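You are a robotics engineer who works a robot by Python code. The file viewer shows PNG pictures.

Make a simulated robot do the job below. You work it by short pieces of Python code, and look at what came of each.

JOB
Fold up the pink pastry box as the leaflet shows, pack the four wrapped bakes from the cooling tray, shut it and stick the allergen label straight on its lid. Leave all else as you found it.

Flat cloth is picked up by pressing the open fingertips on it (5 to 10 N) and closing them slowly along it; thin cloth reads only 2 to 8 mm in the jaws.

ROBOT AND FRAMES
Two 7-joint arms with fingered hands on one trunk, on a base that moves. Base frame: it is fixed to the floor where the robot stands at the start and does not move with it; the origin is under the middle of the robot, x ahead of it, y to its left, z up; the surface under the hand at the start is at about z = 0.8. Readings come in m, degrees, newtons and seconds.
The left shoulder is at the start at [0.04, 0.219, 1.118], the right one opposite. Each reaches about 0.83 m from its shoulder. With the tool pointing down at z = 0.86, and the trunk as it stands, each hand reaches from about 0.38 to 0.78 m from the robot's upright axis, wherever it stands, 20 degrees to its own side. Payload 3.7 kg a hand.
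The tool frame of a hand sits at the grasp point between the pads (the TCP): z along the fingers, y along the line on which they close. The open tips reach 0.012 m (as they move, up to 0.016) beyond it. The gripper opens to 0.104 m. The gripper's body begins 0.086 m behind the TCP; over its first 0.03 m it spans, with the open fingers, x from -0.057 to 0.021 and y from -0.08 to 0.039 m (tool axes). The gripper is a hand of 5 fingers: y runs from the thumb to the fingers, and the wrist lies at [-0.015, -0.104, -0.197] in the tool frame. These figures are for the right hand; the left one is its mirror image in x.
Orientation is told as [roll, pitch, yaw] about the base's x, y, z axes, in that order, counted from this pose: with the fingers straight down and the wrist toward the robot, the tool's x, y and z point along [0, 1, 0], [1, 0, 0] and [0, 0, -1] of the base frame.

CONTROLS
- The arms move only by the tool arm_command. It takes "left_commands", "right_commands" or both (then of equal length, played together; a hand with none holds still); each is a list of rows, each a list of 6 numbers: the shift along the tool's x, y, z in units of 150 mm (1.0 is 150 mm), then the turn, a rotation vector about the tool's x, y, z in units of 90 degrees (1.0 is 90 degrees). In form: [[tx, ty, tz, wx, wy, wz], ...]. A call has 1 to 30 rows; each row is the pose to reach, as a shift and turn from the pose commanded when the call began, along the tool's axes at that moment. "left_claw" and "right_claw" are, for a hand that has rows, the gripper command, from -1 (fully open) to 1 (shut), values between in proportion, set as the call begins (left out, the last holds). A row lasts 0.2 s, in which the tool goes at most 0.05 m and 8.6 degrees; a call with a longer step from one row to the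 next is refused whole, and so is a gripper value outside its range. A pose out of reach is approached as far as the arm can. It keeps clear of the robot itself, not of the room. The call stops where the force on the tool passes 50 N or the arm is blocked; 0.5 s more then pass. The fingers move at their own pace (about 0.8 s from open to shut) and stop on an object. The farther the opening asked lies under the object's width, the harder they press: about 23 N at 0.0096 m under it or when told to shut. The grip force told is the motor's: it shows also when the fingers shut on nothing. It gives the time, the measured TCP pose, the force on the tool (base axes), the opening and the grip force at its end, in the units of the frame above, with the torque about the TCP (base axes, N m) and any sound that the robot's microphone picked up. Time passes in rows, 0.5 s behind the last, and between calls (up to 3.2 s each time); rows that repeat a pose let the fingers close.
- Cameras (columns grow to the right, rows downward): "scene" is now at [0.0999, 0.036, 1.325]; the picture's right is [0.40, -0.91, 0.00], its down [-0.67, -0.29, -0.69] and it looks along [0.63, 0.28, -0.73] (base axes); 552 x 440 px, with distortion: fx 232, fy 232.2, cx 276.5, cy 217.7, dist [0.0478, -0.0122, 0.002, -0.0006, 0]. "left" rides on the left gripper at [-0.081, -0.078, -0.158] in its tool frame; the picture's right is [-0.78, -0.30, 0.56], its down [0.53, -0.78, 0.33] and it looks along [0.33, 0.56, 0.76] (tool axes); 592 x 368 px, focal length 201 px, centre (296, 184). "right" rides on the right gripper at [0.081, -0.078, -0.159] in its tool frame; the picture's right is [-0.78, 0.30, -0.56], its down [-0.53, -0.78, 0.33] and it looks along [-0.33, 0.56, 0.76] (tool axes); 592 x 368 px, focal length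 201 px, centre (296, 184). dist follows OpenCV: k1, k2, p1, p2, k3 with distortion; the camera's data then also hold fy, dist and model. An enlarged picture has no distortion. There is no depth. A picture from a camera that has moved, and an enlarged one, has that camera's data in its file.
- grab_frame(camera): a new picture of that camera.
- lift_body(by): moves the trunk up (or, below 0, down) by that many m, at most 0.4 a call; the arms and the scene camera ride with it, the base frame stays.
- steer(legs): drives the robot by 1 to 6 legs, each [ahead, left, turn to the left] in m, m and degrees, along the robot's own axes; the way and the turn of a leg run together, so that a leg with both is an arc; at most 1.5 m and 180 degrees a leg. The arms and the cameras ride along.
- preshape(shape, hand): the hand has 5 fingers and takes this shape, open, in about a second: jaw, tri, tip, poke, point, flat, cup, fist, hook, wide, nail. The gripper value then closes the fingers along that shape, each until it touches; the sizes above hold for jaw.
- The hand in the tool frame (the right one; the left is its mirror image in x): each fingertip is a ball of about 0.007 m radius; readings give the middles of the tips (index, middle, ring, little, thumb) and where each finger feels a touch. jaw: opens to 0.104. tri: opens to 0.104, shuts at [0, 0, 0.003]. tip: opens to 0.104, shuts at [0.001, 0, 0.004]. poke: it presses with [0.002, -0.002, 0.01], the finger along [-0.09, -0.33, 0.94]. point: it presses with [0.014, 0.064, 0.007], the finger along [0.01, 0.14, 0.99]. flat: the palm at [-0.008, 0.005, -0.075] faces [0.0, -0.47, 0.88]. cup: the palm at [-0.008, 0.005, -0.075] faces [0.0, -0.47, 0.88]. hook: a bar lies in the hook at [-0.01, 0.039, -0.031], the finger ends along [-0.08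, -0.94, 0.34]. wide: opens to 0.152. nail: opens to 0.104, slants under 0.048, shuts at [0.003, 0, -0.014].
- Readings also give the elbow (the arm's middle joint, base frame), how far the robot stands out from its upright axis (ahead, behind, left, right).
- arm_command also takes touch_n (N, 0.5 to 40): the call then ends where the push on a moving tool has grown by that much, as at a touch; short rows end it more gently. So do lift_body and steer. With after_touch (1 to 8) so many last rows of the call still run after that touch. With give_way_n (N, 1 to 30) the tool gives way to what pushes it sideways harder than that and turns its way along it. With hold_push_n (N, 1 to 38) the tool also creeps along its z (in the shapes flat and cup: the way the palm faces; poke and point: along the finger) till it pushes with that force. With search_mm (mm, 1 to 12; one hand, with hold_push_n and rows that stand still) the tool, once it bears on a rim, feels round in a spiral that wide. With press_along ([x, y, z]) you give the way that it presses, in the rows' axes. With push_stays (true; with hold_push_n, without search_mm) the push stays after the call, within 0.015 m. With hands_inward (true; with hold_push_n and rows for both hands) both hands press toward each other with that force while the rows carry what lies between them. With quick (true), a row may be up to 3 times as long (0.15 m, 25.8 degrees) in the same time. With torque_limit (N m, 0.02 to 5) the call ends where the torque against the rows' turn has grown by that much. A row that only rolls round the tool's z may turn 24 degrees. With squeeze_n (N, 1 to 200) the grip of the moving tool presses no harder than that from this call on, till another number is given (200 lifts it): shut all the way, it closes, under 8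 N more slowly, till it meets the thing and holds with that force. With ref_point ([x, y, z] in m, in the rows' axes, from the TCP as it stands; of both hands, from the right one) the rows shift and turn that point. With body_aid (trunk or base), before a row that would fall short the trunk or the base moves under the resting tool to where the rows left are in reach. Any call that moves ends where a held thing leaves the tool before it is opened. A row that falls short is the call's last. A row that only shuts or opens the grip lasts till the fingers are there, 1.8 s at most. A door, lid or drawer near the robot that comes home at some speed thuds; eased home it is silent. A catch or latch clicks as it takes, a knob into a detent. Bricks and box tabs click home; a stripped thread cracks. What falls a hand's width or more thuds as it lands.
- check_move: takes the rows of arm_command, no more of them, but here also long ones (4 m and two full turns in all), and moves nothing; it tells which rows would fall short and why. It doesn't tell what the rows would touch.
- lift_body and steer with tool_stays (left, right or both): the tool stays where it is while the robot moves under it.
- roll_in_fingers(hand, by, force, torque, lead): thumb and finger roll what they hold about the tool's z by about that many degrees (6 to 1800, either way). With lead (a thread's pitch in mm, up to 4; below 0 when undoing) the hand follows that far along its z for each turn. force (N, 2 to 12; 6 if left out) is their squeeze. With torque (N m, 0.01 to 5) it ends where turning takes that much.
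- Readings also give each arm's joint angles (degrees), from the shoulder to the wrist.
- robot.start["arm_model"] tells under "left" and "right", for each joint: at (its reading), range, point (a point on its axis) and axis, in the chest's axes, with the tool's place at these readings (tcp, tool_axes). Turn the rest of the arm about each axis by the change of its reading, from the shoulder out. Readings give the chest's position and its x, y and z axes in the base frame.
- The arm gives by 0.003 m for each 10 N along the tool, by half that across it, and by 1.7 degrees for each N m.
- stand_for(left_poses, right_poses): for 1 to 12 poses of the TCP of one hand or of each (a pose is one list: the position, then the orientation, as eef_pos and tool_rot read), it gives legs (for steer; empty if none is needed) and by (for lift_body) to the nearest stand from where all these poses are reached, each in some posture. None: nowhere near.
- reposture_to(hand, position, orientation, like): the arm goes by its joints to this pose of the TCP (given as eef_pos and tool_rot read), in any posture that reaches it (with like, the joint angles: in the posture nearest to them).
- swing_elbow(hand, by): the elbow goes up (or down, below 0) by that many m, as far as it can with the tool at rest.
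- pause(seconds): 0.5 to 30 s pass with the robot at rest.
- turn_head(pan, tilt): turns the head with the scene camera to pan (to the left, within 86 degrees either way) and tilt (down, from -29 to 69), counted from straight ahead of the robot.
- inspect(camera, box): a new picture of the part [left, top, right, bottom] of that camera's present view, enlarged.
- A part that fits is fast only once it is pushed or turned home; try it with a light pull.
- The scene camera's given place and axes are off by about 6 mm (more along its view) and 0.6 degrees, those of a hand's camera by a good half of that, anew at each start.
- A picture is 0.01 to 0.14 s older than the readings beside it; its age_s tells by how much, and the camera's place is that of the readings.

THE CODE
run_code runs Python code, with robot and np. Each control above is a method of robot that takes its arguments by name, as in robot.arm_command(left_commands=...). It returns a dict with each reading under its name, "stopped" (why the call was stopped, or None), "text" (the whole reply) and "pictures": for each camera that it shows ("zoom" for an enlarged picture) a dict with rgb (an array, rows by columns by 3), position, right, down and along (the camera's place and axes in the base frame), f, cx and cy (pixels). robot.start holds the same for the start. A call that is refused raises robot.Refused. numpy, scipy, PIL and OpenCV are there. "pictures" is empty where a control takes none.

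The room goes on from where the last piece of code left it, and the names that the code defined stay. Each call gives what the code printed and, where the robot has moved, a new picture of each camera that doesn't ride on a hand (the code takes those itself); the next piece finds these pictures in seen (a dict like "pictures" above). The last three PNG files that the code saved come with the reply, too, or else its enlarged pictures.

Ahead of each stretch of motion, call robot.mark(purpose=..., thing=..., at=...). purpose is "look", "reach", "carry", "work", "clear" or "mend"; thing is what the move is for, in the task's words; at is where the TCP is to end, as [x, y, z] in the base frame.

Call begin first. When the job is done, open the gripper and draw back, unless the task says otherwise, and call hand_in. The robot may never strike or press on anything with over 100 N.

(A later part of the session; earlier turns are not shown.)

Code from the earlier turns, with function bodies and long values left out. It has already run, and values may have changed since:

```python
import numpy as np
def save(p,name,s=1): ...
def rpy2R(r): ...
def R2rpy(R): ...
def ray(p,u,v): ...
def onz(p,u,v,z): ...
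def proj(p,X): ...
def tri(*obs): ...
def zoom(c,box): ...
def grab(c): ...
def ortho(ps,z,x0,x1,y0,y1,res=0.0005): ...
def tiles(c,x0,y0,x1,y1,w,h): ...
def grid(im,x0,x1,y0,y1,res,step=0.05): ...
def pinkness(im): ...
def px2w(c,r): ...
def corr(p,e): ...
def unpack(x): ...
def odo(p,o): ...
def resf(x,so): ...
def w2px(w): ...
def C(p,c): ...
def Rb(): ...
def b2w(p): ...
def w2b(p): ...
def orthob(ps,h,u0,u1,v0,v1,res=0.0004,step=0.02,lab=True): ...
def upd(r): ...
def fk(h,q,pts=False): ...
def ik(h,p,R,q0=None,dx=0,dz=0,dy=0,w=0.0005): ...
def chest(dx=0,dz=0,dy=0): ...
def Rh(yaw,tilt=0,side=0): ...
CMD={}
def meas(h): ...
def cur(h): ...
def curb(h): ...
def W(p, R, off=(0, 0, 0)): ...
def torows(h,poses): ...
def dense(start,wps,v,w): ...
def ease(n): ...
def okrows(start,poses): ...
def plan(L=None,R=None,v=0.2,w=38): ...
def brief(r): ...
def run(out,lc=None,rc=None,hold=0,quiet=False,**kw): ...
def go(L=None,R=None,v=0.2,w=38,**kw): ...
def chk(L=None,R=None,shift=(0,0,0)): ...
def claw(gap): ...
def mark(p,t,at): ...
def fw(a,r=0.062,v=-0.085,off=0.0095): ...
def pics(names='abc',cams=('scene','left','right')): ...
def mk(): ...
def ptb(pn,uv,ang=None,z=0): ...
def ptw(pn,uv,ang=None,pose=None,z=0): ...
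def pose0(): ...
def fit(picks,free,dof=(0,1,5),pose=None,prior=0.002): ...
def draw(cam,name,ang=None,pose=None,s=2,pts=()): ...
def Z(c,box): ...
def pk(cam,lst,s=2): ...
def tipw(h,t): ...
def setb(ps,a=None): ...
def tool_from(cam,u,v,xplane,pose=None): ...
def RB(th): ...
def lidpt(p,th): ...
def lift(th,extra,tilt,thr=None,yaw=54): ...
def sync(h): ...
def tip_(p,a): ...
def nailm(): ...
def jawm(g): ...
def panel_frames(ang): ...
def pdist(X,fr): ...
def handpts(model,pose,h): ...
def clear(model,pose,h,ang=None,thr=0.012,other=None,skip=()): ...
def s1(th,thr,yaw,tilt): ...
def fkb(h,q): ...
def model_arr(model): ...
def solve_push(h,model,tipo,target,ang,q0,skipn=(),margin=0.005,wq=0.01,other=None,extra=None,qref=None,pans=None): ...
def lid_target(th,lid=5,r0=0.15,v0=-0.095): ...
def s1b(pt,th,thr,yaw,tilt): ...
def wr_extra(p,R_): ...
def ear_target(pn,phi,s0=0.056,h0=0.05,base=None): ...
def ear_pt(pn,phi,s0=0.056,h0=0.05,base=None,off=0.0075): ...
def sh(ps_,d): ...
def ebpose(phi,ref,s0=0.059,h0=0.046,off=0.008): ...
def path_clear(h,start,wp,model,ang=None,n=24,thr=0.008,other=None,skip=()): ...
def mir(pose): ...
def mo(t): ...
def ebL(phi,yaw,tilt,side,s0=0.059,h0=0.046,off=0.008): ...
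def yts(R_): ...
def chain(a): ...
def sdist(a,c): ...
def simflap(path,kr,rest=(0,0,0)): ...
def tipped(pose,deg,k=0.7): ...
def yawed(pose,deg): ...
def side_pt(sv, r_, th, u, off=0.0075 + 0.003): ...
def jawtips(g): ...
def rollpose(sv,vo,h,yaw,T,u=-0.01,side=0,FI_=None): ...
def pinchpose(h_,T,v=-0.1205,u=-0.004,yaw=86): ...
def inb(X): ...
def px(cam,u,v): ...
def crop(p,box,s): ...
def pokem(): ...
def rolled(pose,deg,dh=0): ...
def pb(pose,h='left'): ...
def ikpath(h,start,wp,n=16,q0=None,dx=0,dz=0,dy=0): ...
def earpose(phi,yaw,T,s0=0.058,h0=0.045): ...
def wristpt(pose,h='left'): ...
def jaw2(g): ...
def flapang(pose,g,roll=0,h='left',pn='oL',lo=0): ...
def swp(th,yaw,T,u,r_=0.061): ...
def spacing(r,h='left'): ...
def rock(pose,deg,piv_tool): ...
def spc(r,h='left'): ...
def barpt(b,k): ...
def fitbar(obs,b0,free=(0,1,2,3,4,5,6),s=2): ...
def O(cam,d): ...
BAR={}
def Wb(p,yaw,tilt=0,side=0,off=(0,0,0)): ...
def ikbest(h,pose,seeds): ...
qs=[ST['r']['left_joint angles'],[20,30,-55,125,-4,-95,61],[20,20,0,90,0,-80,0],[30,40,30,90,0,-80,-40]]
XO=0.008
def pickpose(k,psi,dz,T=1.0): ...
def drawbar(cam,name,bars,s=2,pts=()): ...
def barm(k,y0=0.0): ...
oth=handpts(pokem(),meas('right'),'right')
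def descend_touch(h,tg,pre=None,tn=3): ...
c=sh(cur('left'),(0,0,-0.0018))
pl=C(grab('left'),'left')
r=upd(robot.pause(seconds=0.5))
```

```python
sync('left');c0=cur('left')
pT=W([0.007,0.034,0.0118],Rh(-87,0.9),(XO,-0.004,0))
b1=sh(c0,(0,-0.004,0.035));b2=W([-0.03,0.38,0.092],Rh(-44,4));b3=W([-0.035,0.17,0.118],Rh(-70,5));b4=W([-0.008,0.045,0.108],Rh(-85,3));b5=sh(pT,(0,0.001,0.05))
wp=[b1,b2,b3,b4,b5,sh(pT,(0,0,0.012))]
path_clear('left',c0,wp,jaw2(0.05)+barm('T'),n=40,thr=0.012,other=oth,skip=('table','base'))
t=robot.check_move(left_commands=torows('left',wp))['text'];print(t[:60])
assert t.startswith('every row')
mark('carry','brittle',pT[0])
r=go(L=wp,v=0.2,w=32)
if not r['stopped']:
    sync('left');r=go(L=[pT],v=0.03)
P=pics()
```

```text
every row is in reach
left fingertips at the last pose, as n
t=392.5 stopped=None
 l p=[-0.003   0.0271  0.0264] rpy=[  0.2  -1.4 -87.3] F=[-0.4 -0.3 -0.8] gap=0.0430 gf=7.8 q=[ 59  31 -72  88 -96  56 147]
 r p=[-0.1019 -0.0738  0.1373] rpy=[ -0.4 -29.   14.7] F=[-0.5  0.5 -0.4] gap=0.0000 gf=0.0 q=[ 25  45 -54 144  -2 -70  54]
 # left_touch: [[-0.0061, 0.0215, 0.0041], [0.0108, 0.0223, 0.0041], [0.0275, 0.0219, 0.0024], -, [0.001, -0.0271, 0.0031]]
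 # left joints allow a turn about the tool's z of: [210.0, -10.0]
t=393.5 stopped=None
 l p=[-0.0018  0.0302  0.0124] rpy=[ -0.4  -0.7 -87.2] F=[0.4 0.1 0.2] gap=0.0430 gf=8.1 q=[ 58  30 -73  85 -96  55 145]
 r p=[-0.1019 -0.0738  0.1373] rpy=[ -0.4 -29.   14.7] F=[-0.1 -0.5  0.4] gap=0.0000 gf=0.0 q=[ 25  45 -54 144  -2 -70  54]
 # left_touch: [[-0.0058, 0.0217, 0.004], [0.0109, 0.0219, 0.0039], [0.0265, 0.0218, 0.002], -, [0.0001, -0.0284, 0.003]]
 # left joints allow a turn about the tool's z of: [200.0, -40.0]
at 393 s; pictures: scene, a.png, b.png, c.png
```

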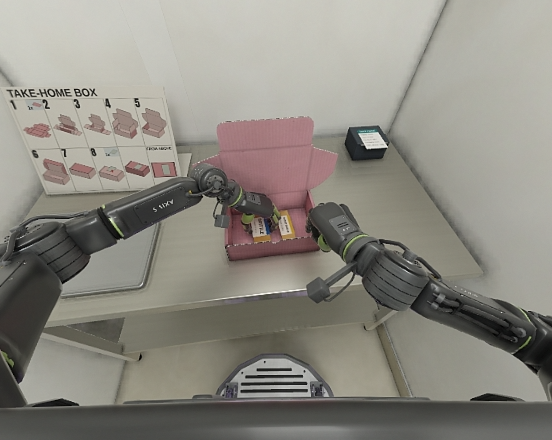

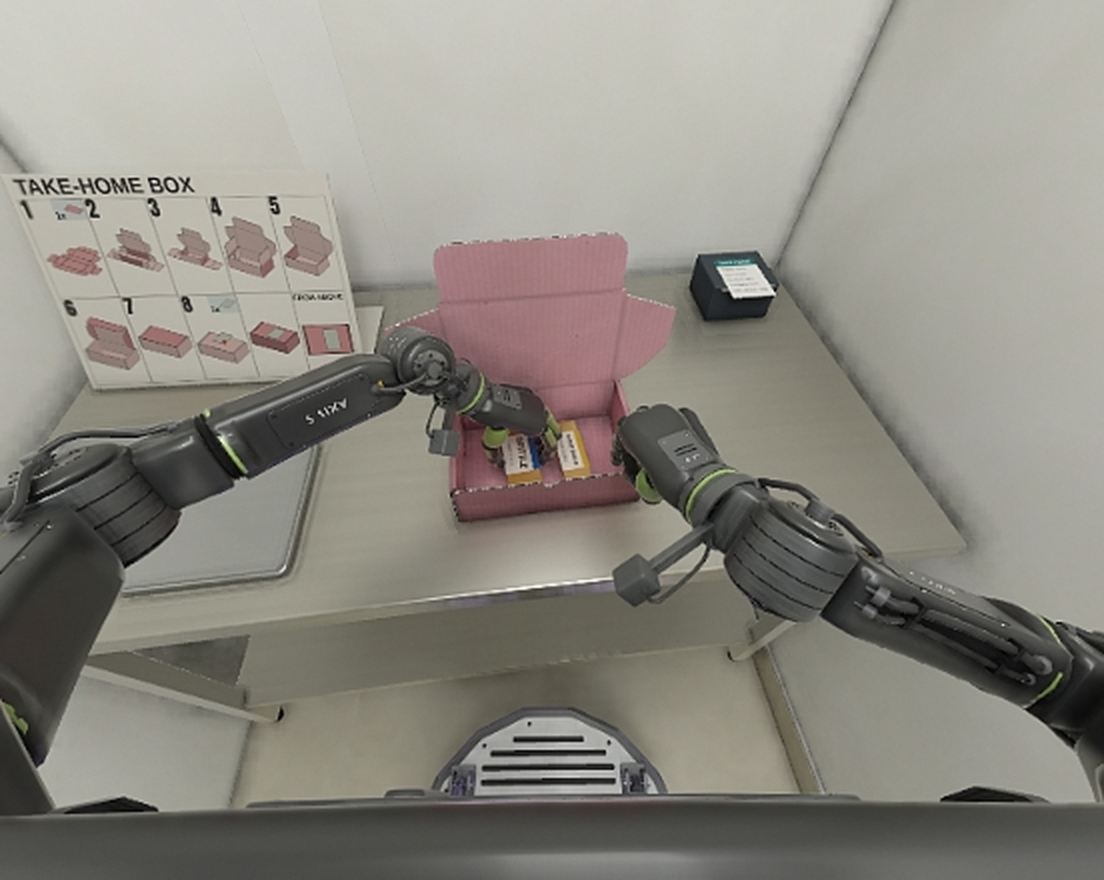

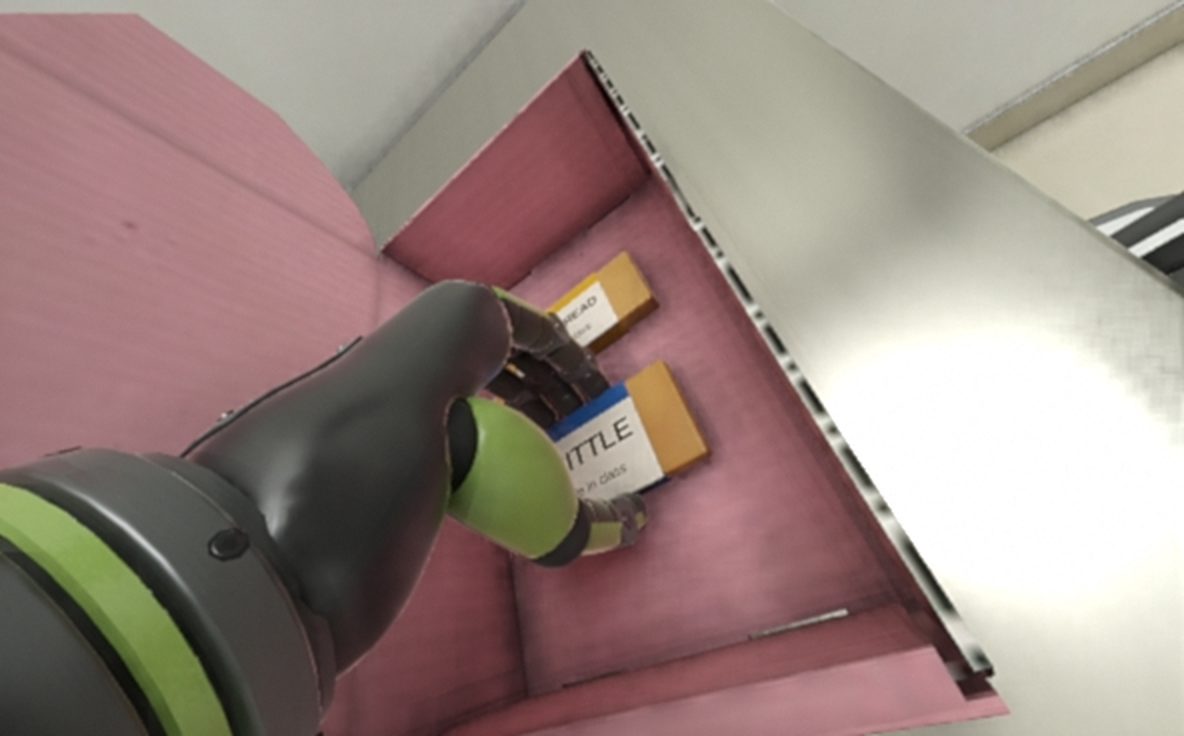

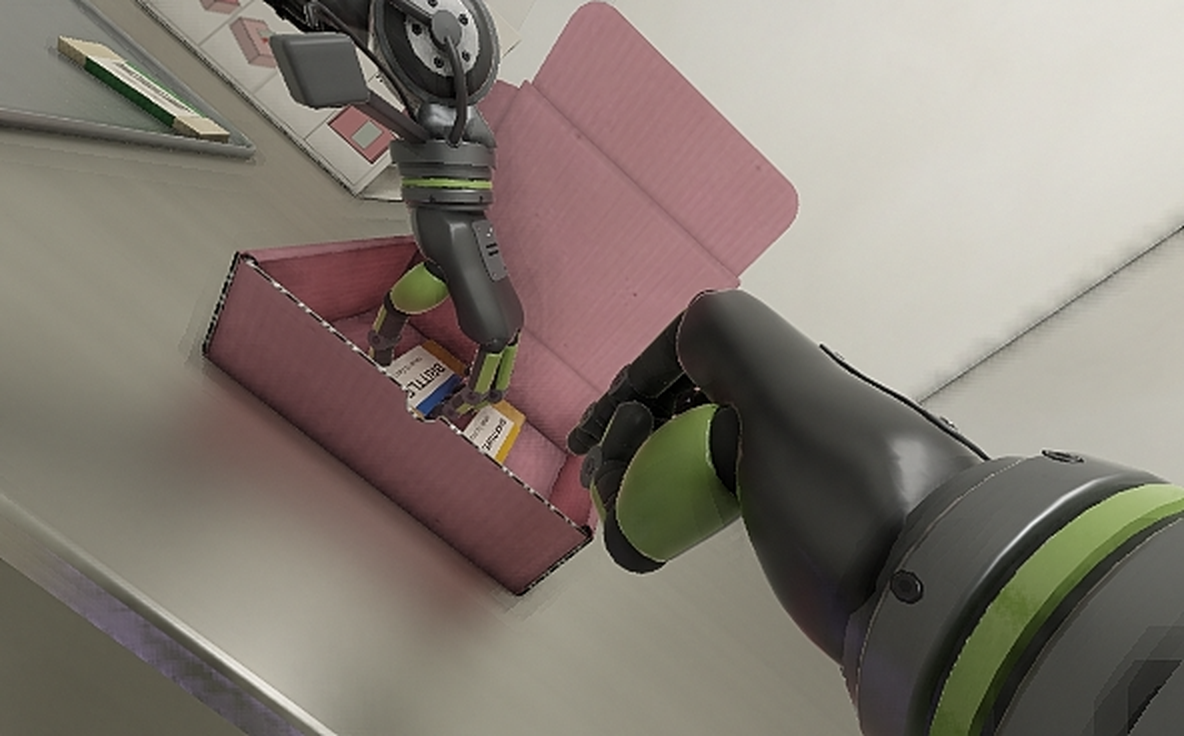

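```python
sync('left');c0=cur('left');ZT=0.804
def pickB(dz,T=1.0):
    b=BAR['B'];return Wb([b[0],b[1],ZT+0.0115+dz],23,T,off=(0.008,0,0))
def pickN(dz,T=1.0):
    b=BAR['N'];return Wb([b[0],b[1],ZT+0.0115+dz],27.7,T,off=(0.0,0.0015,0))
a1=sh(c0,(-0.002,0.002,0.05));a2=W([-0.014,0.05,0.1],Rh(-84,4));a3=W([-0.03,0.18,0.112],Rh(-62,8));a4=W([-0.02,0.42,0.10],Rh(-25,8))
chk(L=[a1,a2,a3,a4,pickB(0.04),pickB(0)])
a4n=W([0.02,0.32,0.10],Rh(-22,8))
chk(L=[a1,a2,a3,a4n,pickN(0.04),pickN(0)])
q=ikpath('left',c0,[a1,a2,a3,a4,pickB(0.04)],n=12)
for o in ikbest('left',pickB(0),qs): print('   ',o)
```

```text
every row is in reach
left fingertips at the last pose, as now bent (base frame): [[0.375, 0.958, 0.814], [0.368, 0.974, 0.814], [0.363, 0.989, 0.818], [0.352, 1.001, 0.83], [0.318, 0.94, 0.813]]
left hand would fall short: row 5, 6 (row 5: joint 5, 7 at its end (1 is at the shoulder); short by 0.038 m and 14.0 degrees; another posture of the arm reaches the last pose; with body_aid the robot looks for a place from which the rows are in reach)
left fingertips at the last pose, as now bent (base frame): [[0.501, 0.739, 0.813], [0.493, 0.754, 0.813], [0.486, 0.768, 0.817], [0.475, 0.779, 0.829], [0.445, 0.716, 0.813]]
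0.00 [-0.001  0.03   0.012] [-87.   1.  -0.] [ 58  30 -73  84 -96  55 144] 0.0000 0.0
0.09 [-0.005  0.035  0.075] [-87.   1.  -0.] [ 63  33 -70  92 -94  60 150] 0.0000 0.0
0.18 [-0.02   0.073  0.105] [-80.   5.   0.] [ 61  44 -67 104 -95  56 158] 0.0000 0.0
0.27 [-0.028  0.139  0.111] [-69.   8.   0.] [ 56  58 -64 114 -98  50 167] 0.0000 0.0
0.36 [-0.03   0.205  0.112] [-58.   8.  -0.] [ 50  70 -60 118 -99  44 172] 0.0000 0.0
0.45 [-0.028  0.267  0.11 ] [-48.   8.   0.] [  15   71  -21  119 -103   50  172] 0.0000 0.0
0.55 [-0.026  0.33   0.107] [-39.   8.   1.] [  -9   70    4  118 -104   50  172] 0.0000 0.0
0.64 [-0.022  0.392  0.102] [-29.   8.   0.] [ -20   65   20  114 -106   53  171] 0.0000 0.0
0.73 [-0.017  0.453  0.096] [-20.   8.  -0.] [ -24   62   28  109 -107   55  171] 0.0000 0.0
0.82 [-0.009  0.514  0.085] [-10.   6.  -1.] [ -23   62   29  100 -108   55  172] 0.0000 0.0
0.91 [0.002 0.574 0.07 ] [-1.  4. -1.] [ -14   60   27   90 -114   59  172] 0.0000 0.0
1.00 [0.014 0.634 0.052] [8. 1. 0.] [  -3   59   21   76 -119   60  172] 0.0000 0.0
    (np.float64(0.0002), [108, 83, -147, 72, -67, 16, 172], 0, [0.03, 0.81, 1.18])
    (np.float64(0.0), [1, 53, 22, 72, 56, -59, -13], 56, [0.01, 0.75, 0.99])
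    (np.float64(0.0), [14, 37, 39, 72, 36, -73, -28], 41, [0.07, 0.7, 0.94])
    (np.float64(0.0), [24, 28, 52, 72, 21, -80, -40], 35, [0.12, 0.67, 0.94])
at 393 s; pictures: scene
```

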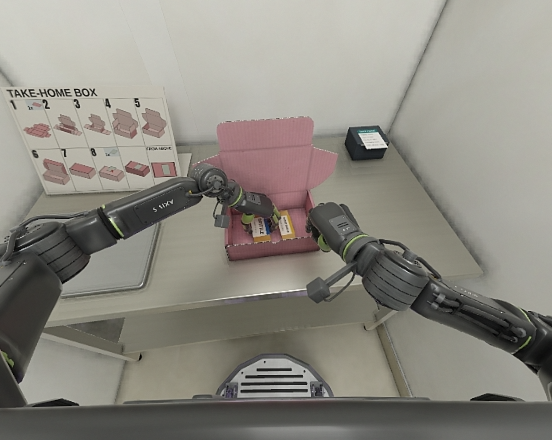

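```python
pB=W([0.0,0.034,0.0205],Rh(0,1),(0.008,0,0))
for T3,T4 in [(28,30),(35,40)]:
    a2=W([-0.014,0.05,0.1],Rh(-82,10));a3=W([-0.025,0.18,0.115],Rh(-58,T3));a4=W([-0.02,0.34,0.105],Rh(-30,T4));a5=W([0.0,0.53,0.08],Rh(-4,16))
    wp=[a1,a2,a3,a4,a5,pickB(0.04)]
    q=ikpath('left',c0,wp,n=16)
    chk(L=wp+[pickB(0),pickB(0.04),W([-0.01,0.3,0.12],Rh(2,12)),W([-0.01,0.05,0.12],Rh(0,12)),pB])
    path_clear('left',c0,wp,jaw2(0.07),n=40,thr=0.012,other=oth,skip=('table','base'))
```

```text
0.00 [-0.001  0.03   0.012] [-87.   1.  -0.] [ 58  30 -73  84 -96  55 144] 0.0000 0.0
0.07 [-0.003  0.032  0.061] [-87.   1.  -0.] [ 62  32 -71  89 -94  60 149] 0.0000 0.0
0.13 [-0.012  0.046  0.097] [-83.   8.   0.] [ 60  40 -67  99 -93  54 153] 0.0000 0.0
0.20 [-0.018  0.073  0.106] [-77.  16.   0.] [ 54  48 -63 106 -92  45 154] 0.0000 0.0
0.27 [-0.022  0.113  0.112] [-70.  22.   0.] [ 47  59 -60 113 -90  34 154] 0.0000 0.0
0.33 [-0.025  0.16   0.115] [-62.  27.   0.] [ 40  69 -58 117 -87  21 153] 0.0000 0.0
0.40 [-0.025  0.205  0.115] [-53.  29.  -0.] [ 36  78 -59 120 -88  11 157] 0.0000 0.0
0.47 [-0.024  0.253  0.112] [-45.  29.   0.] [  -2   81  -22  122 -103    8  172] 0.0000 0.0
0.53 [-0.022  0.302  0.108] [-36.  30.   1.] [-14  95 -22 122 -70 -12 147] 0.0000 0.0
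0.60 [-0.019  0.351  0.104] [-28.  30.  -0.] [-11 102 -32 120 -74 -23 158] 0.0000 0.0
0.67 [-0.016  0.399  0.099] [-21.  28.  -1.] [-10 106 -37 117 -72 -26 163] 0.0000 0.0
0.73 [-0.01   0.447  0.093] [-15.  24.  -1.] [-10 109 -39 113 -68 -24 166] 0.0000 0.0
0.80 [-0.004  0.494  0.086] [-9. 20. -0.] [-11 110 -38 107 -64 -20 168] 0.0000 0.0
0.87 [0.001 0.541 0.078] [-3. 15. -0.] [-13 109 -36 100 -61 -12 171] 0.0000 0.0
0.93 [0.008 0.588 0.066] [ 3.  8. -0.] [-17 106 -28  90 -60   0 172] 0.0000 0.0
1.00 [0.014 0.634 0.052] [8. 1. 0.] [-36 103  -7  76 -56  14 169] 0.0000 0.0
every row is in reach
left fingertips at the last pose, as now bent (base frame): [[0.517, 0.363, 0.82], [0.513, 0.38, 0.82], [0.51, 0.395, 0.824], [0.501, 0.408, 0.836], [0.458, 0.354, 0.82]]
 0.18 [-0.017  0.063  0.104] {'thD/sL': 11, 'thD/iL': 11}
 0.21 [-0.019  0.076  0.107] {'thD/eFL': 10, 'thD/oL': 9, 'thD/sL': 6, 'thD/iL': 6}
 0.23 [-0.02   0.09   0.109] {'thD/eFL': 10, 'thD/oL': 7, 'thD/sL': 7, 'thD/iL': 10}
0.00 [-0.001  0.03   0.012] [-87.   1.  -0.] [ 58  30 -73  84 -96  55 144] 0.0000 0.0
0.07 [-0.003  0.032  0.062] [-87.   1.  -0.] [ 62  32 -71  89 -94  60 149] 0.0000 0.0
0.13 [-0.013  0.047  0.098] [-83.   9.   0.] [ 60  40 -66 100 -93  54 153] 0.0000 0.0
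0.20 [-0.018  0.073  0.106] [-77.  17.   0.] [ 53  49 -63 106 -91  44 152] 0.0000 0.0
0.27 [-0.022  0.108  0.112] [-71.  25.   1.] [ 45  58 -59 112 -86  31 148] 0.0000 0.0
0.33 [-0.024  0.148  0.114] [-64.  32.   1.] [ 33  67 -52 116 -76  20 138] 0.0000 0.0
0.40 [-0.025  0.19   0.115] [-56.  36.  -0.] [ 15  72 -37 118 -63  13 125] 0.0000 0.0
0.47 [-0.024  0.238  0.113] [-48.  38.   0.] [-13  71 -11 119 -58   9 118] 0.0000 0.0
0.53 [-0.022  0.29   0.109] [-39.  40.   1.] [-31  66   8 120 -59   7 116] 0.0000 0.0
0.60 [-0.02   0.341  0.105] [-30.  40.  -0.] [-40  61  19 118 -59   7 116] 0.0000 0.0
0.67 [-0.016  0.391  0.1  ] [-22.  37.  -2.] [-49  65  26 115 -56   3 121] 0.0000 0.0
0.73 [-0.011  0.44   0.094] [-15.  30.  -2.] [ -40   56   31  113 -104   21  166] 0.0000 0.0
0.80 [-0.005  0.489  0.087] [-9. 22. -1.] [ -32   54   33  108 -113   36  172] 0.0000 0.0
0.87 [0.001 0.538 0.078] [-3. 15.  0.] [ -21   52   33  101 -118   50  172] 0.0000 0.0
0.93 [0.007 0.586 0.067] [3. 8. 0.] [ -12   54   30   90 -120   57  172] 0.0000 0.0
1.00 [0.014 0.634 0.052] [8. 1. 0.] [  -2   58   22   76 -120   61  172] 0.0000 0.0
left hand would fall short: row 10, 11 (row 10: joint 1, 2 at its end (1 is at the shoulder); short by 0.1 m and 0.0 degrees; another posture of the arm reaches the last pose; with body_aid the robot looks for a place from which the rows are in reach)
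left fingertips at the last pose, as now bent (base frame): [[0.517, 0.363, 0.82], [0.513, 0.38, 0.82], [0.51, 0.395, 0.824], [0.501, 0.408, 0.836], [0.458, 0.354, 0.82]]
 0.18 [-0.017  0.064  0.104] {'thD/sL': 11, 'thD/iL': 11}
 0.21 [-0.019  0.075  0.107] {'thD/eFL': 10, 'thD/oL': 9, 'thD/sL': 6, 'thD/iL': 6}
 0.23 [-0.02   0.088  0.109] {'thD/eFL': 8, 'thD/oL': 5, 'thD/sL': 5, 'thD/iL': 7}
 0.26 [-0.022  0.102  0.111] {'thD/oL': 10, 'thD/sL': 10}
at 393 s; pictures: scene
```

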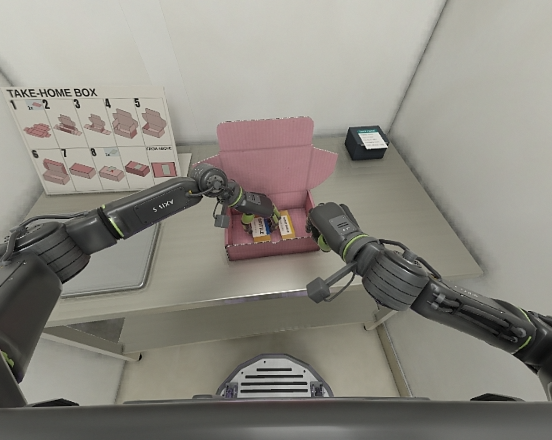

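```python
a2=W([-0.014,0.045,0.102],Rh(-84,5));a3=W([-0.045,0.2,0.125],Rh(-70,12))
q0=ikpath('left',c0,[a1,a2,a3],n=6)
tgt=pickB(0.075,4)
for seed in ([1,53,22,72,56,-59,-13],[14,37,39,72,36,-73,-28],[15,65,-15,80,50,-45,30]):
    q1=ik('left',*tgt,q0=seed)[0];print(np.round(q1))
    for s in np.linspace(0,1,9):
        q=q0+(q1-q0)*s;p,R_,Pj=fkb('left',q)
        print('  %.2f'%s,p.round(3),np.round(yts(R_)),'wrist',Pj[5].round(2),'elbow',Pj[3].round(2))
```

```text
0.00 [-0.001  0.03   0.012] [-87.   1.  -0.] [ 58  30 -73  84 -96  55 144] 0.0000 0.0
0.20 [-0.003  0.032  0.063] [-87.   1.  -0.] [ 62  32 -71  90 -94  60 149] 0.0000 0.0
0.40 [-0.016  0.048  0.104] [-83.   6.   0.] [ 62  39 -68 100 -94  58 155] 0.0000 0.0
0.60 [-0.027  0.082  0.116] [-79.   9.   0.] [ 59  48 -65 107 -93  54 158] 0.0000 0.0
0.80 [-0.037  0.132  0.123] [-75.  11.   0.] [ 55  59 -62 113 -90  49 157] 0.0000 0.0
1.00 [-0.045  0.2    0.125] [-70.  12.   0.] [ 51  72 -60 116 -81  43 149] 0.0000 0.0
[ -2.  56.  29.  81.  57. -65.  -9.]
  0.00 [0.403 0.521 0.926] [-55.  12.   0.] wrist [0.33 0.65 1.1 ] elbow [0.08 0.8  1.11]
  0.12 [0.466 0.513 0.997] [-56.  33.   8.] wrist [0.35 0.67 1.11] elbow [0.08 0.79 1.1 ]
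  0.25 [0.526 0.556 1.069] [-51.  50.  18.] wrist [0.35 0.69 1.11] elbow [0.08 0.79 1.09]
  0.38 [0.566 0.647 1.117] [-37.  61.  23.] wrist [0.36 0.72 1.12] elbow [0.07 0.78 1.07]
  0.50 [0.575 0.764 1.122] [-10.  63.  16.] wrist [0.35 0.76 1.12] elbow [0.06 0.78 1.06]
  0.62 [0.547 0.873 1.082] [15. 55.  8.] wrist [0.34 0.8  1.11] elbow [0.05 0.78 1.04]
  0.75 [0.491 0.945 1.012] [27. 38.  7.] wrist [0.31 0.84 1.1 ] elbow [0.04 0.77 1.03]
  0.88 [0.42  0.97  0.939] [30. 19.  6.] wrist [0.28 0.88 1.09] elbow [0.02 0.77 1.02]
  1.00 [0.351 0.956 0.888] [23.  4. -0.] wrist [0.23 0.92 1.08] elbow [0.   0.76 1.01]
[ 15.  40.  41.  81.  38. -81. -24.]
  0.00 [0.403 0.521 0.926] [-55.  12.   0.] wrist [0.33 0.65 1.1 ] elbow [0.08 0.8  1.11]
  0.12 [0.486 0.507 1.028] [-61.  36.  16.] wrist [0.35 0.66 1.13] elbow [0.09 0.79 1.1 ]
  0.25 [0.55  0.554 1.137] [-65.  55.  39.] wrist [0.37 0.68 1.15] elbow [0.1  0.78 1.08]
  0.38 [0.582 0.66  1.215] [-62.  68.  58.] wrist [0.37 0.71 1.17] elbow [0.1  0.77 1.06]
  0.50 [0.576 0.795 1.231] [-25.  75.  45.] wrist [0.36 0.75 1.17] elbow [0.1  0.76 1.04]
  0.62 [0.538 0.916 1.178] [23. 65. 15.] wrist [0.35 0.79 1.17] elbow [0.1  0.75 1.02]
  0.75 [0.479 0.986 1.078] [37. 43. 11.] wrist [0.32 0.84 1.15] elbow [0.09 0.74 1.  ]
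  0.88 [0.413 0.993 0.97 ] [35. 20.  9.] wrist [0.28 0.88 1.12] elbow [0.08 0.73 0.98]
  1.00 [0.351 0.956 0.888] [23.  4. -0.] wrist [0.23 0.92 1.08] elbow [0.07 0.71 0.96]
[-12.  65.  24.  81.  66. -56.  -3.]
  0.00 [0.403 0.521 0.926] [-55.  12.   0.] wrist [0.33 0.65 1.1 ] elbow [0.08 0.8  1.11]
  0.12 [0.455 0.517 0.982] [-54.  31.   4.] wrist [0.34 0.67 1.1 ] elbow [0.07 0.79 1.1 ]
  0.25 [0.509 0.56  1.038] [-46.  47.  10.] wrist [0.35 0.7  1.1 ] elbow [0.07 0.79 1.09]
  0.38 [0.549 0.645 1.073] [-30.  56.  12.] wrist [0.34 0.73 1.1 ] elbow [0.06 0.79 1.08]
  0.50 [0.56  0.754 1.073] [-8. 57.  8.] wrist [0.34 0.77 1.09] elbow [0.04 0.79 1.07]
  0.62 [0.536 0.857 1.038] [12. 49.  5.] wrist [0.32 0.81 1.09] elbow [0.03 0.79 1.06]
  0.75 [0.483 0.93  0.982] [24. 35.  5.] wrist [0.3  0.85 1.09] elbow [0.01 0.78 1.06]
  0.88 [0.416 0.961 0.925] [27. 19.  5.] wrist [0.27 0.88 1.08] elbow [-0.    0.78  1.05]
  1.00 [0.351 0.956 0.888] [23.  4.  0.] wrist [0.23 0.92 1.08] elbow [-0.02  0.78  1.05]
at 393 s; pictures: none, as the robot has not moved
```

```python
def chk2(h,wp,probes=(),n=22,start=None):
    T,f=dense(cur(h) if start is None else start,wp,0.2,38)
    ps_=[f(s) for s in np.linspace(0,1,n+1)[1:]]+list(probes)
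    t=robot.check_move(**{h+'_commands':torows(h,ps_)})['text'];return round(T,1),t.split('\n')[0][:170]
pN=W([0.007,-0.042,0.024],Rh(-87,1))
probes=[pickN(0),pickN(0.04),W([-0.01,0.2,0.12],Rh(-30,6)),W([-0.01,0.0,0.11],Rh(-80,4)),pN]
a1=sh(c0,(-0.002,0.002,0.05))
for T3,Y3,T4,Y4,T5 in [(35,-65,48,-42,28),(40,-65,55,-40,32),(45,-65,60,-38,35),(30,-65,42,-42,25)]:
    a2=W([-0.014,0.045,0.106],Rh(-83,9));a3=W([-0.01,0.15,0.135],Rh(Y3,T3));a4=W([-0.01,0.25,0.12],Rh(Y4,T4));a5=W([0.03,0.34,0.09],Rh(-10,T5))
    wp=[a1,a2,a3,a4,a5,pickN(0.04)]
    print(T3,T4,chk2('left',wp,probes))
    T,f=dense(c0,wp,0.2,38);q=None;Q=[]
    for s in np.linspace(0,1,30): q=ik('left',*f(s),q0=q)[0];Q.append(q)
    print(np.round(Q[::3]+[Q[-1]]).astype(int))
```

```text
35 48 (np.float64(3.9), 'every row is in reach')
[[ 58  30 -73  84 -96  55 144]
 [ 62  37 -68  96 -93  58 152]
 [ 53  50 -60 107 -87  43 150]
 [ 36  63 -49 112 -72  27 134]
 [  3  65 -21 115 -52  18 110]
 [-20  55   1 117 -50  13 101]
 [-26  67  -2 120 -44  -9 104]
 [ -8  79 -21 122 -15 -29  89]
 [ 10  75 -31 118  13 -42  70]
 [ 23  67 -35 109  30 -57  57]
 [ 32  61 -37  99  37 -67  52]]
40 55 (np.float64(4.2), 'every row is in reach')
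[[ 58  30 -73  84 -96  55 144]
 [ 61  38 -67  98 -93  57 153]
 [ 51  51 -59 107 -85  41 147]
 [ 30  61 -43 111 -65  27 125]
 [ -2  57 -14 113 -49  23 102]
 [-19  43   5 114 -47  20  91]
 [-26  52   4 119 -46  -1  95]
 [-16  73 -12 121 -22 -28  90]
 [  5  74 -27 118   8 -41  72]
 [ 21  66 -33 109  28 -57  57]
 [ 30  60 -35  99  36 -68  51]]
45 60 (np.float64(4.4), 'every row is in reach')
[[ 58  30 -73  84 -96  55 144]
 [ 61  39 -67  99 -93  56 153]
 [ 49  52 -58 107 -83  39 144]
 [ 25  58 -38 109 -60  29 117]
 [ -3  51 -11 111 -47  27  97]
 [-19  36   7 113 -45  25  84]
 [-25  41   8 117 -46   7  88]
 [-20  66  -7 121 -25 -25  87]
 [  1  72 -23 118   5 -40  73]
 [ 19  66 -30 109  27 -57  57]
 [ 29  59 -33  99  36 -68  50]]
30 42 (np.float64(3.7), 'every row is in reach')
[[ 58  30 -73  84 -96  55 144]
 [ 62  36 -69  95 -93  58 152]
 [ 54  50 -61 106 -89  45 152]
 [ 41  64 -53 113 -78  29 143]
 [ 14  72 -34 116 -58  13 121]
 [-18  68  -5 119 -53   5 112]
 [-20  80 -12 122 -42 -16 111]
 [  1  81 -29 122  -6 -30  84]
 [ 14  76 -35 118  17 -43  68]
 [ 26  68 -37 109  31 -57  57]
 [ 33  61 -39  99  37 -66  53]]
at 393 s; pictures: scene
```

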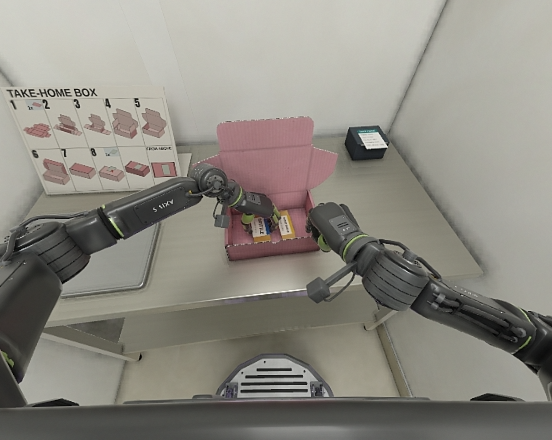

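```python
a2=W([-0.014,0.045,0.108],Rh(-83,9));a3=W([-0.012,0.15,0.138],Rh(-65,39));a4=W([-0.01,0.25,0.12],Rh(-40,53));a5=W([0.03,0.34,0.09],Rh(-10,31))
wp=[a1,a2,a3,a4,a5,pickN(0.04)]
path_clear('left',c0,wp,jaw2(0.062),n=50,thr=0.012,other=oth,skip=('table','base'))
res=chk2('left',wp,probes);print(res);assert res[1].startswith('every')
mark('reach','nougat',pickN(0)[0])
out=plan(L=wp,v=0.2,w=38);out['left']=[c0]+out['left']
r=run(out,lc=claw(0.061))
print(sync('left'))
P=pics();drawbar(P['l'],'b.png',[BAR[k] for k in 'NB'])
```

```text
(np.float64(4.1), 'every row is in reach')
t=400.0 stopped=None
 l p=[0.0768 0.3873 0.0535] rpy=[ 0.  -1.2 12.9] F=[ 0.3 -0.1  0. ] gap=0.0607 gf=0.1 q=[ 30  61 -35 101  36 -68  52]
 r p=[-0.103  -0.0733  0.1375] rpy=[ -0.5 -28.9  14.9] F=[0.3 0.  0.4] gap=0.0000 gf=0.1 q=[ 25  45 -54 144  -3 -70  54]
 # left joints allow a turn about the tool's z of: [140.0, -70.0]
[ 0.0018  0.0001 -0.0009]
at 400 s; pictures: scene, a.png, c.png, b.png
```

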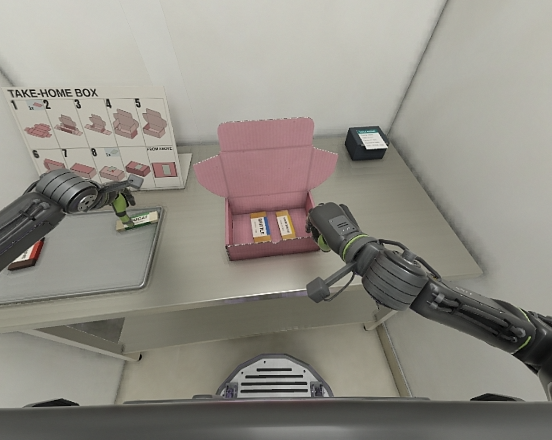

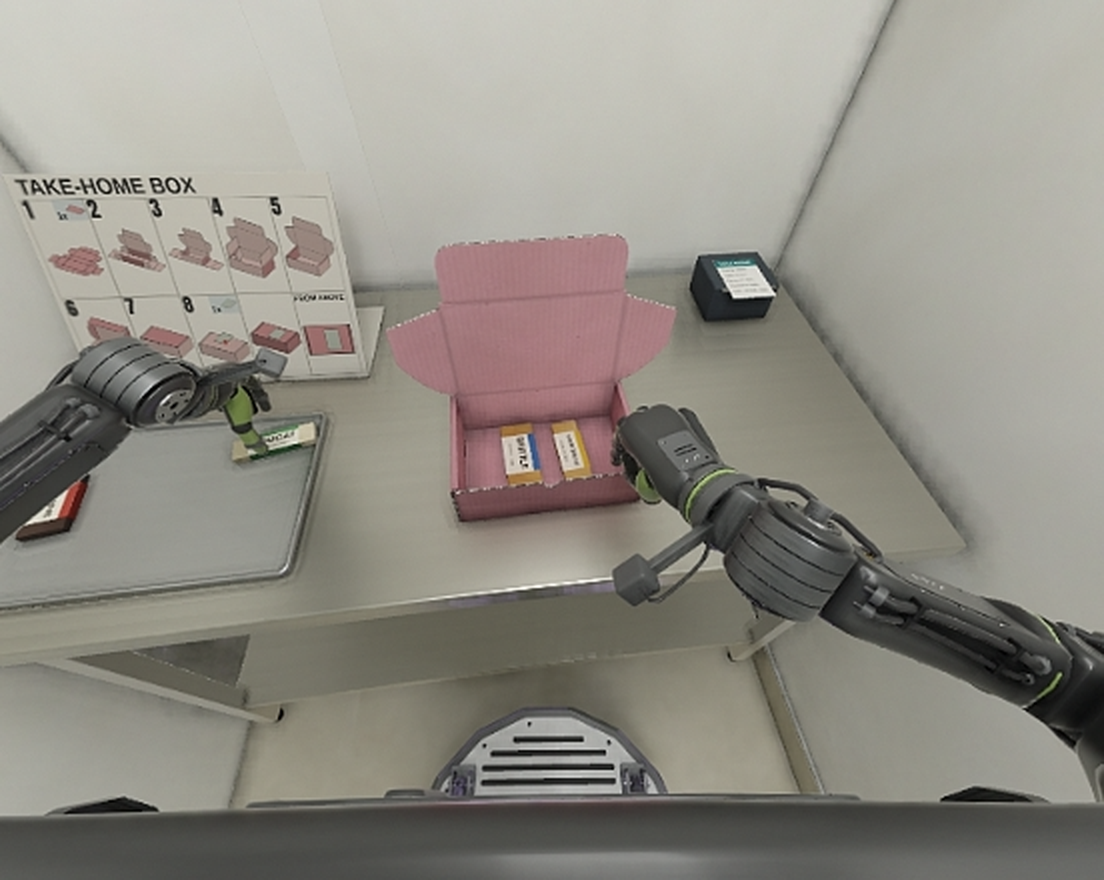

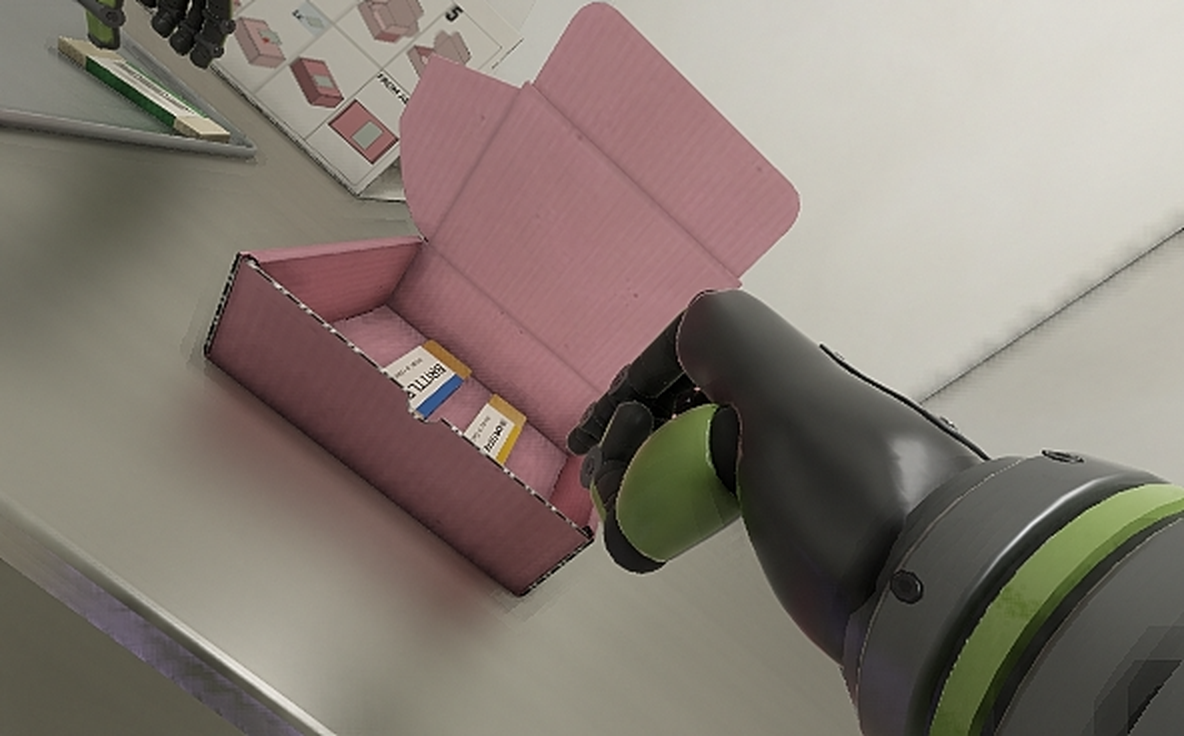

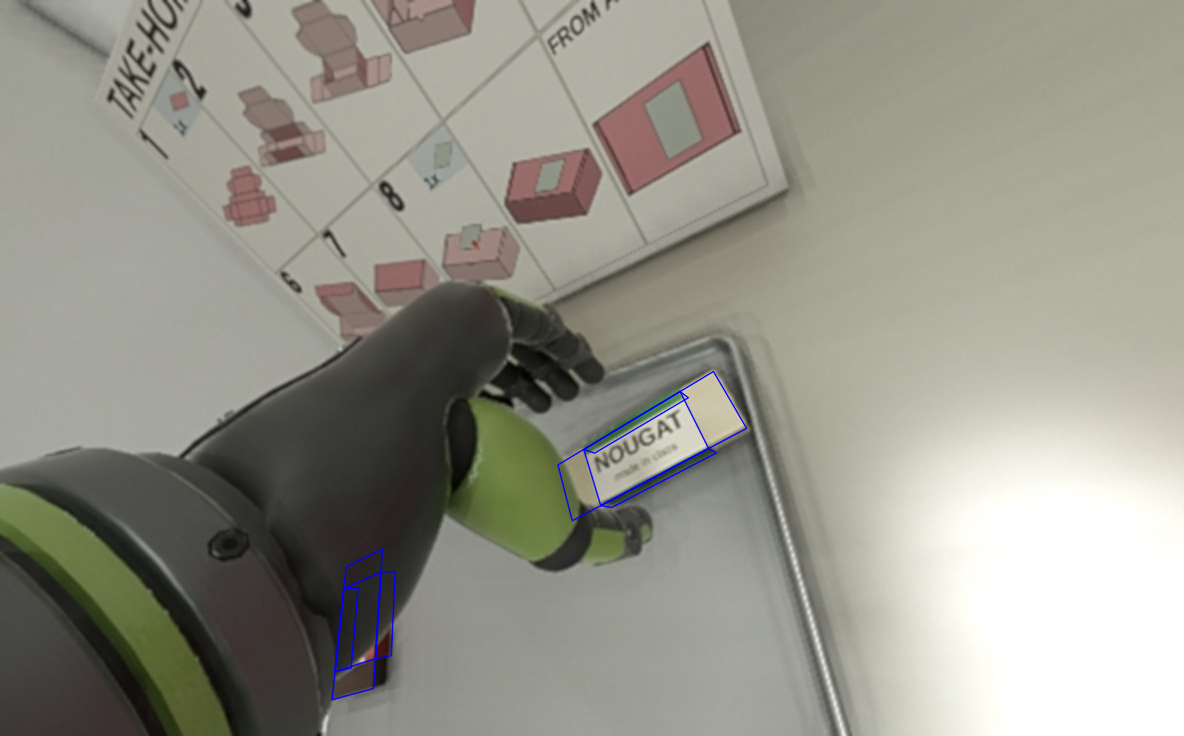

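```python
LF1=Z('left',[285,10,385,110]);save(LF1,'a.png',2)
LF2=Z('left',[205,55,315,150]);save(LF2,'c.png',2)
r=go(L=[pickN(0.001)],v=0.06,lc=claw(0.051))
print(meas('left')[0])
r=run({'left':[cur('left')]*3},lc=1,squeeze_n=8)
print(spc(r),meas('left')[0],r['left_fingertips'])
pl=C(grab('left'),'left');drawbar(pl,'b.png',[BAR['N']])
```

```text
t=401.2 stopped=None
 l p=[0.078  0.3882 0.0129] rpy=[-0.1 -1.  13.4] F=[-0.6  0.4  1.8] gap=0.0511 gf=0.0 q=[ 27  58 -37  97  32 -63  53]
 r p=[-0.1031 -0.0733  0.1376] rpy=[ -0.4 -28.9  14.9] F=[ 0.2 -0.1 -1. ] gap=0.0000 gf=0.1 q=[ 25  45 -54 144  -3 -70  54]
 # left_touch: [-, -, -, -, [-0.0041, -0.0378, 0.0119]]
 # left joints allow a turn about the tool's z of: [130.0, -140.0]
[0.473  0.7323 0.8164]
t=402.8 stopped=None
 l p=[0.078  0.3881 0.0131] rpy=[-0.1 -1.  13.3] F=[-1.   0.2  0.9] gap=0.0293 gf=8.0 q=[ 28  58 -37  97  32 -63  53]
 r p=[-0.103  -0.0733  0.1375] rpy=[ -0.4 -28.9  14.9] F=[0.4 0.2 0.3] gap=0.0000 gf=0.0 q=[ 25  45 -54 144  -3 -70  54]
 # left_mean force: [-0.32, 0.1, 1.29]
 # left_touch: [[-0.0053, 0.0162, 0.0038], [0.0113, 0.0152, 0.0049], [0.0273, 0.0138, 0.0017], -, [-0.0014, -0.0207, 0.0043]]
 # right_mean force: [0.1, 0.0, 0.15]
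 # left joints allow a turn about the tool's z of: [130.0, -140.0]
0.0358 [0.473  0.7322 0.8166] [[-0.006, 0.0213, 0.004], [0.0115, 0.0215, 0.0036], [0.0275, 0.0194, 0.0008], [0.042, 0.0167, -0.0125], [-0.0011, -0.026, 0.0031]]
at 403 s; pictures: scene, a.png, c.png, b.png
```

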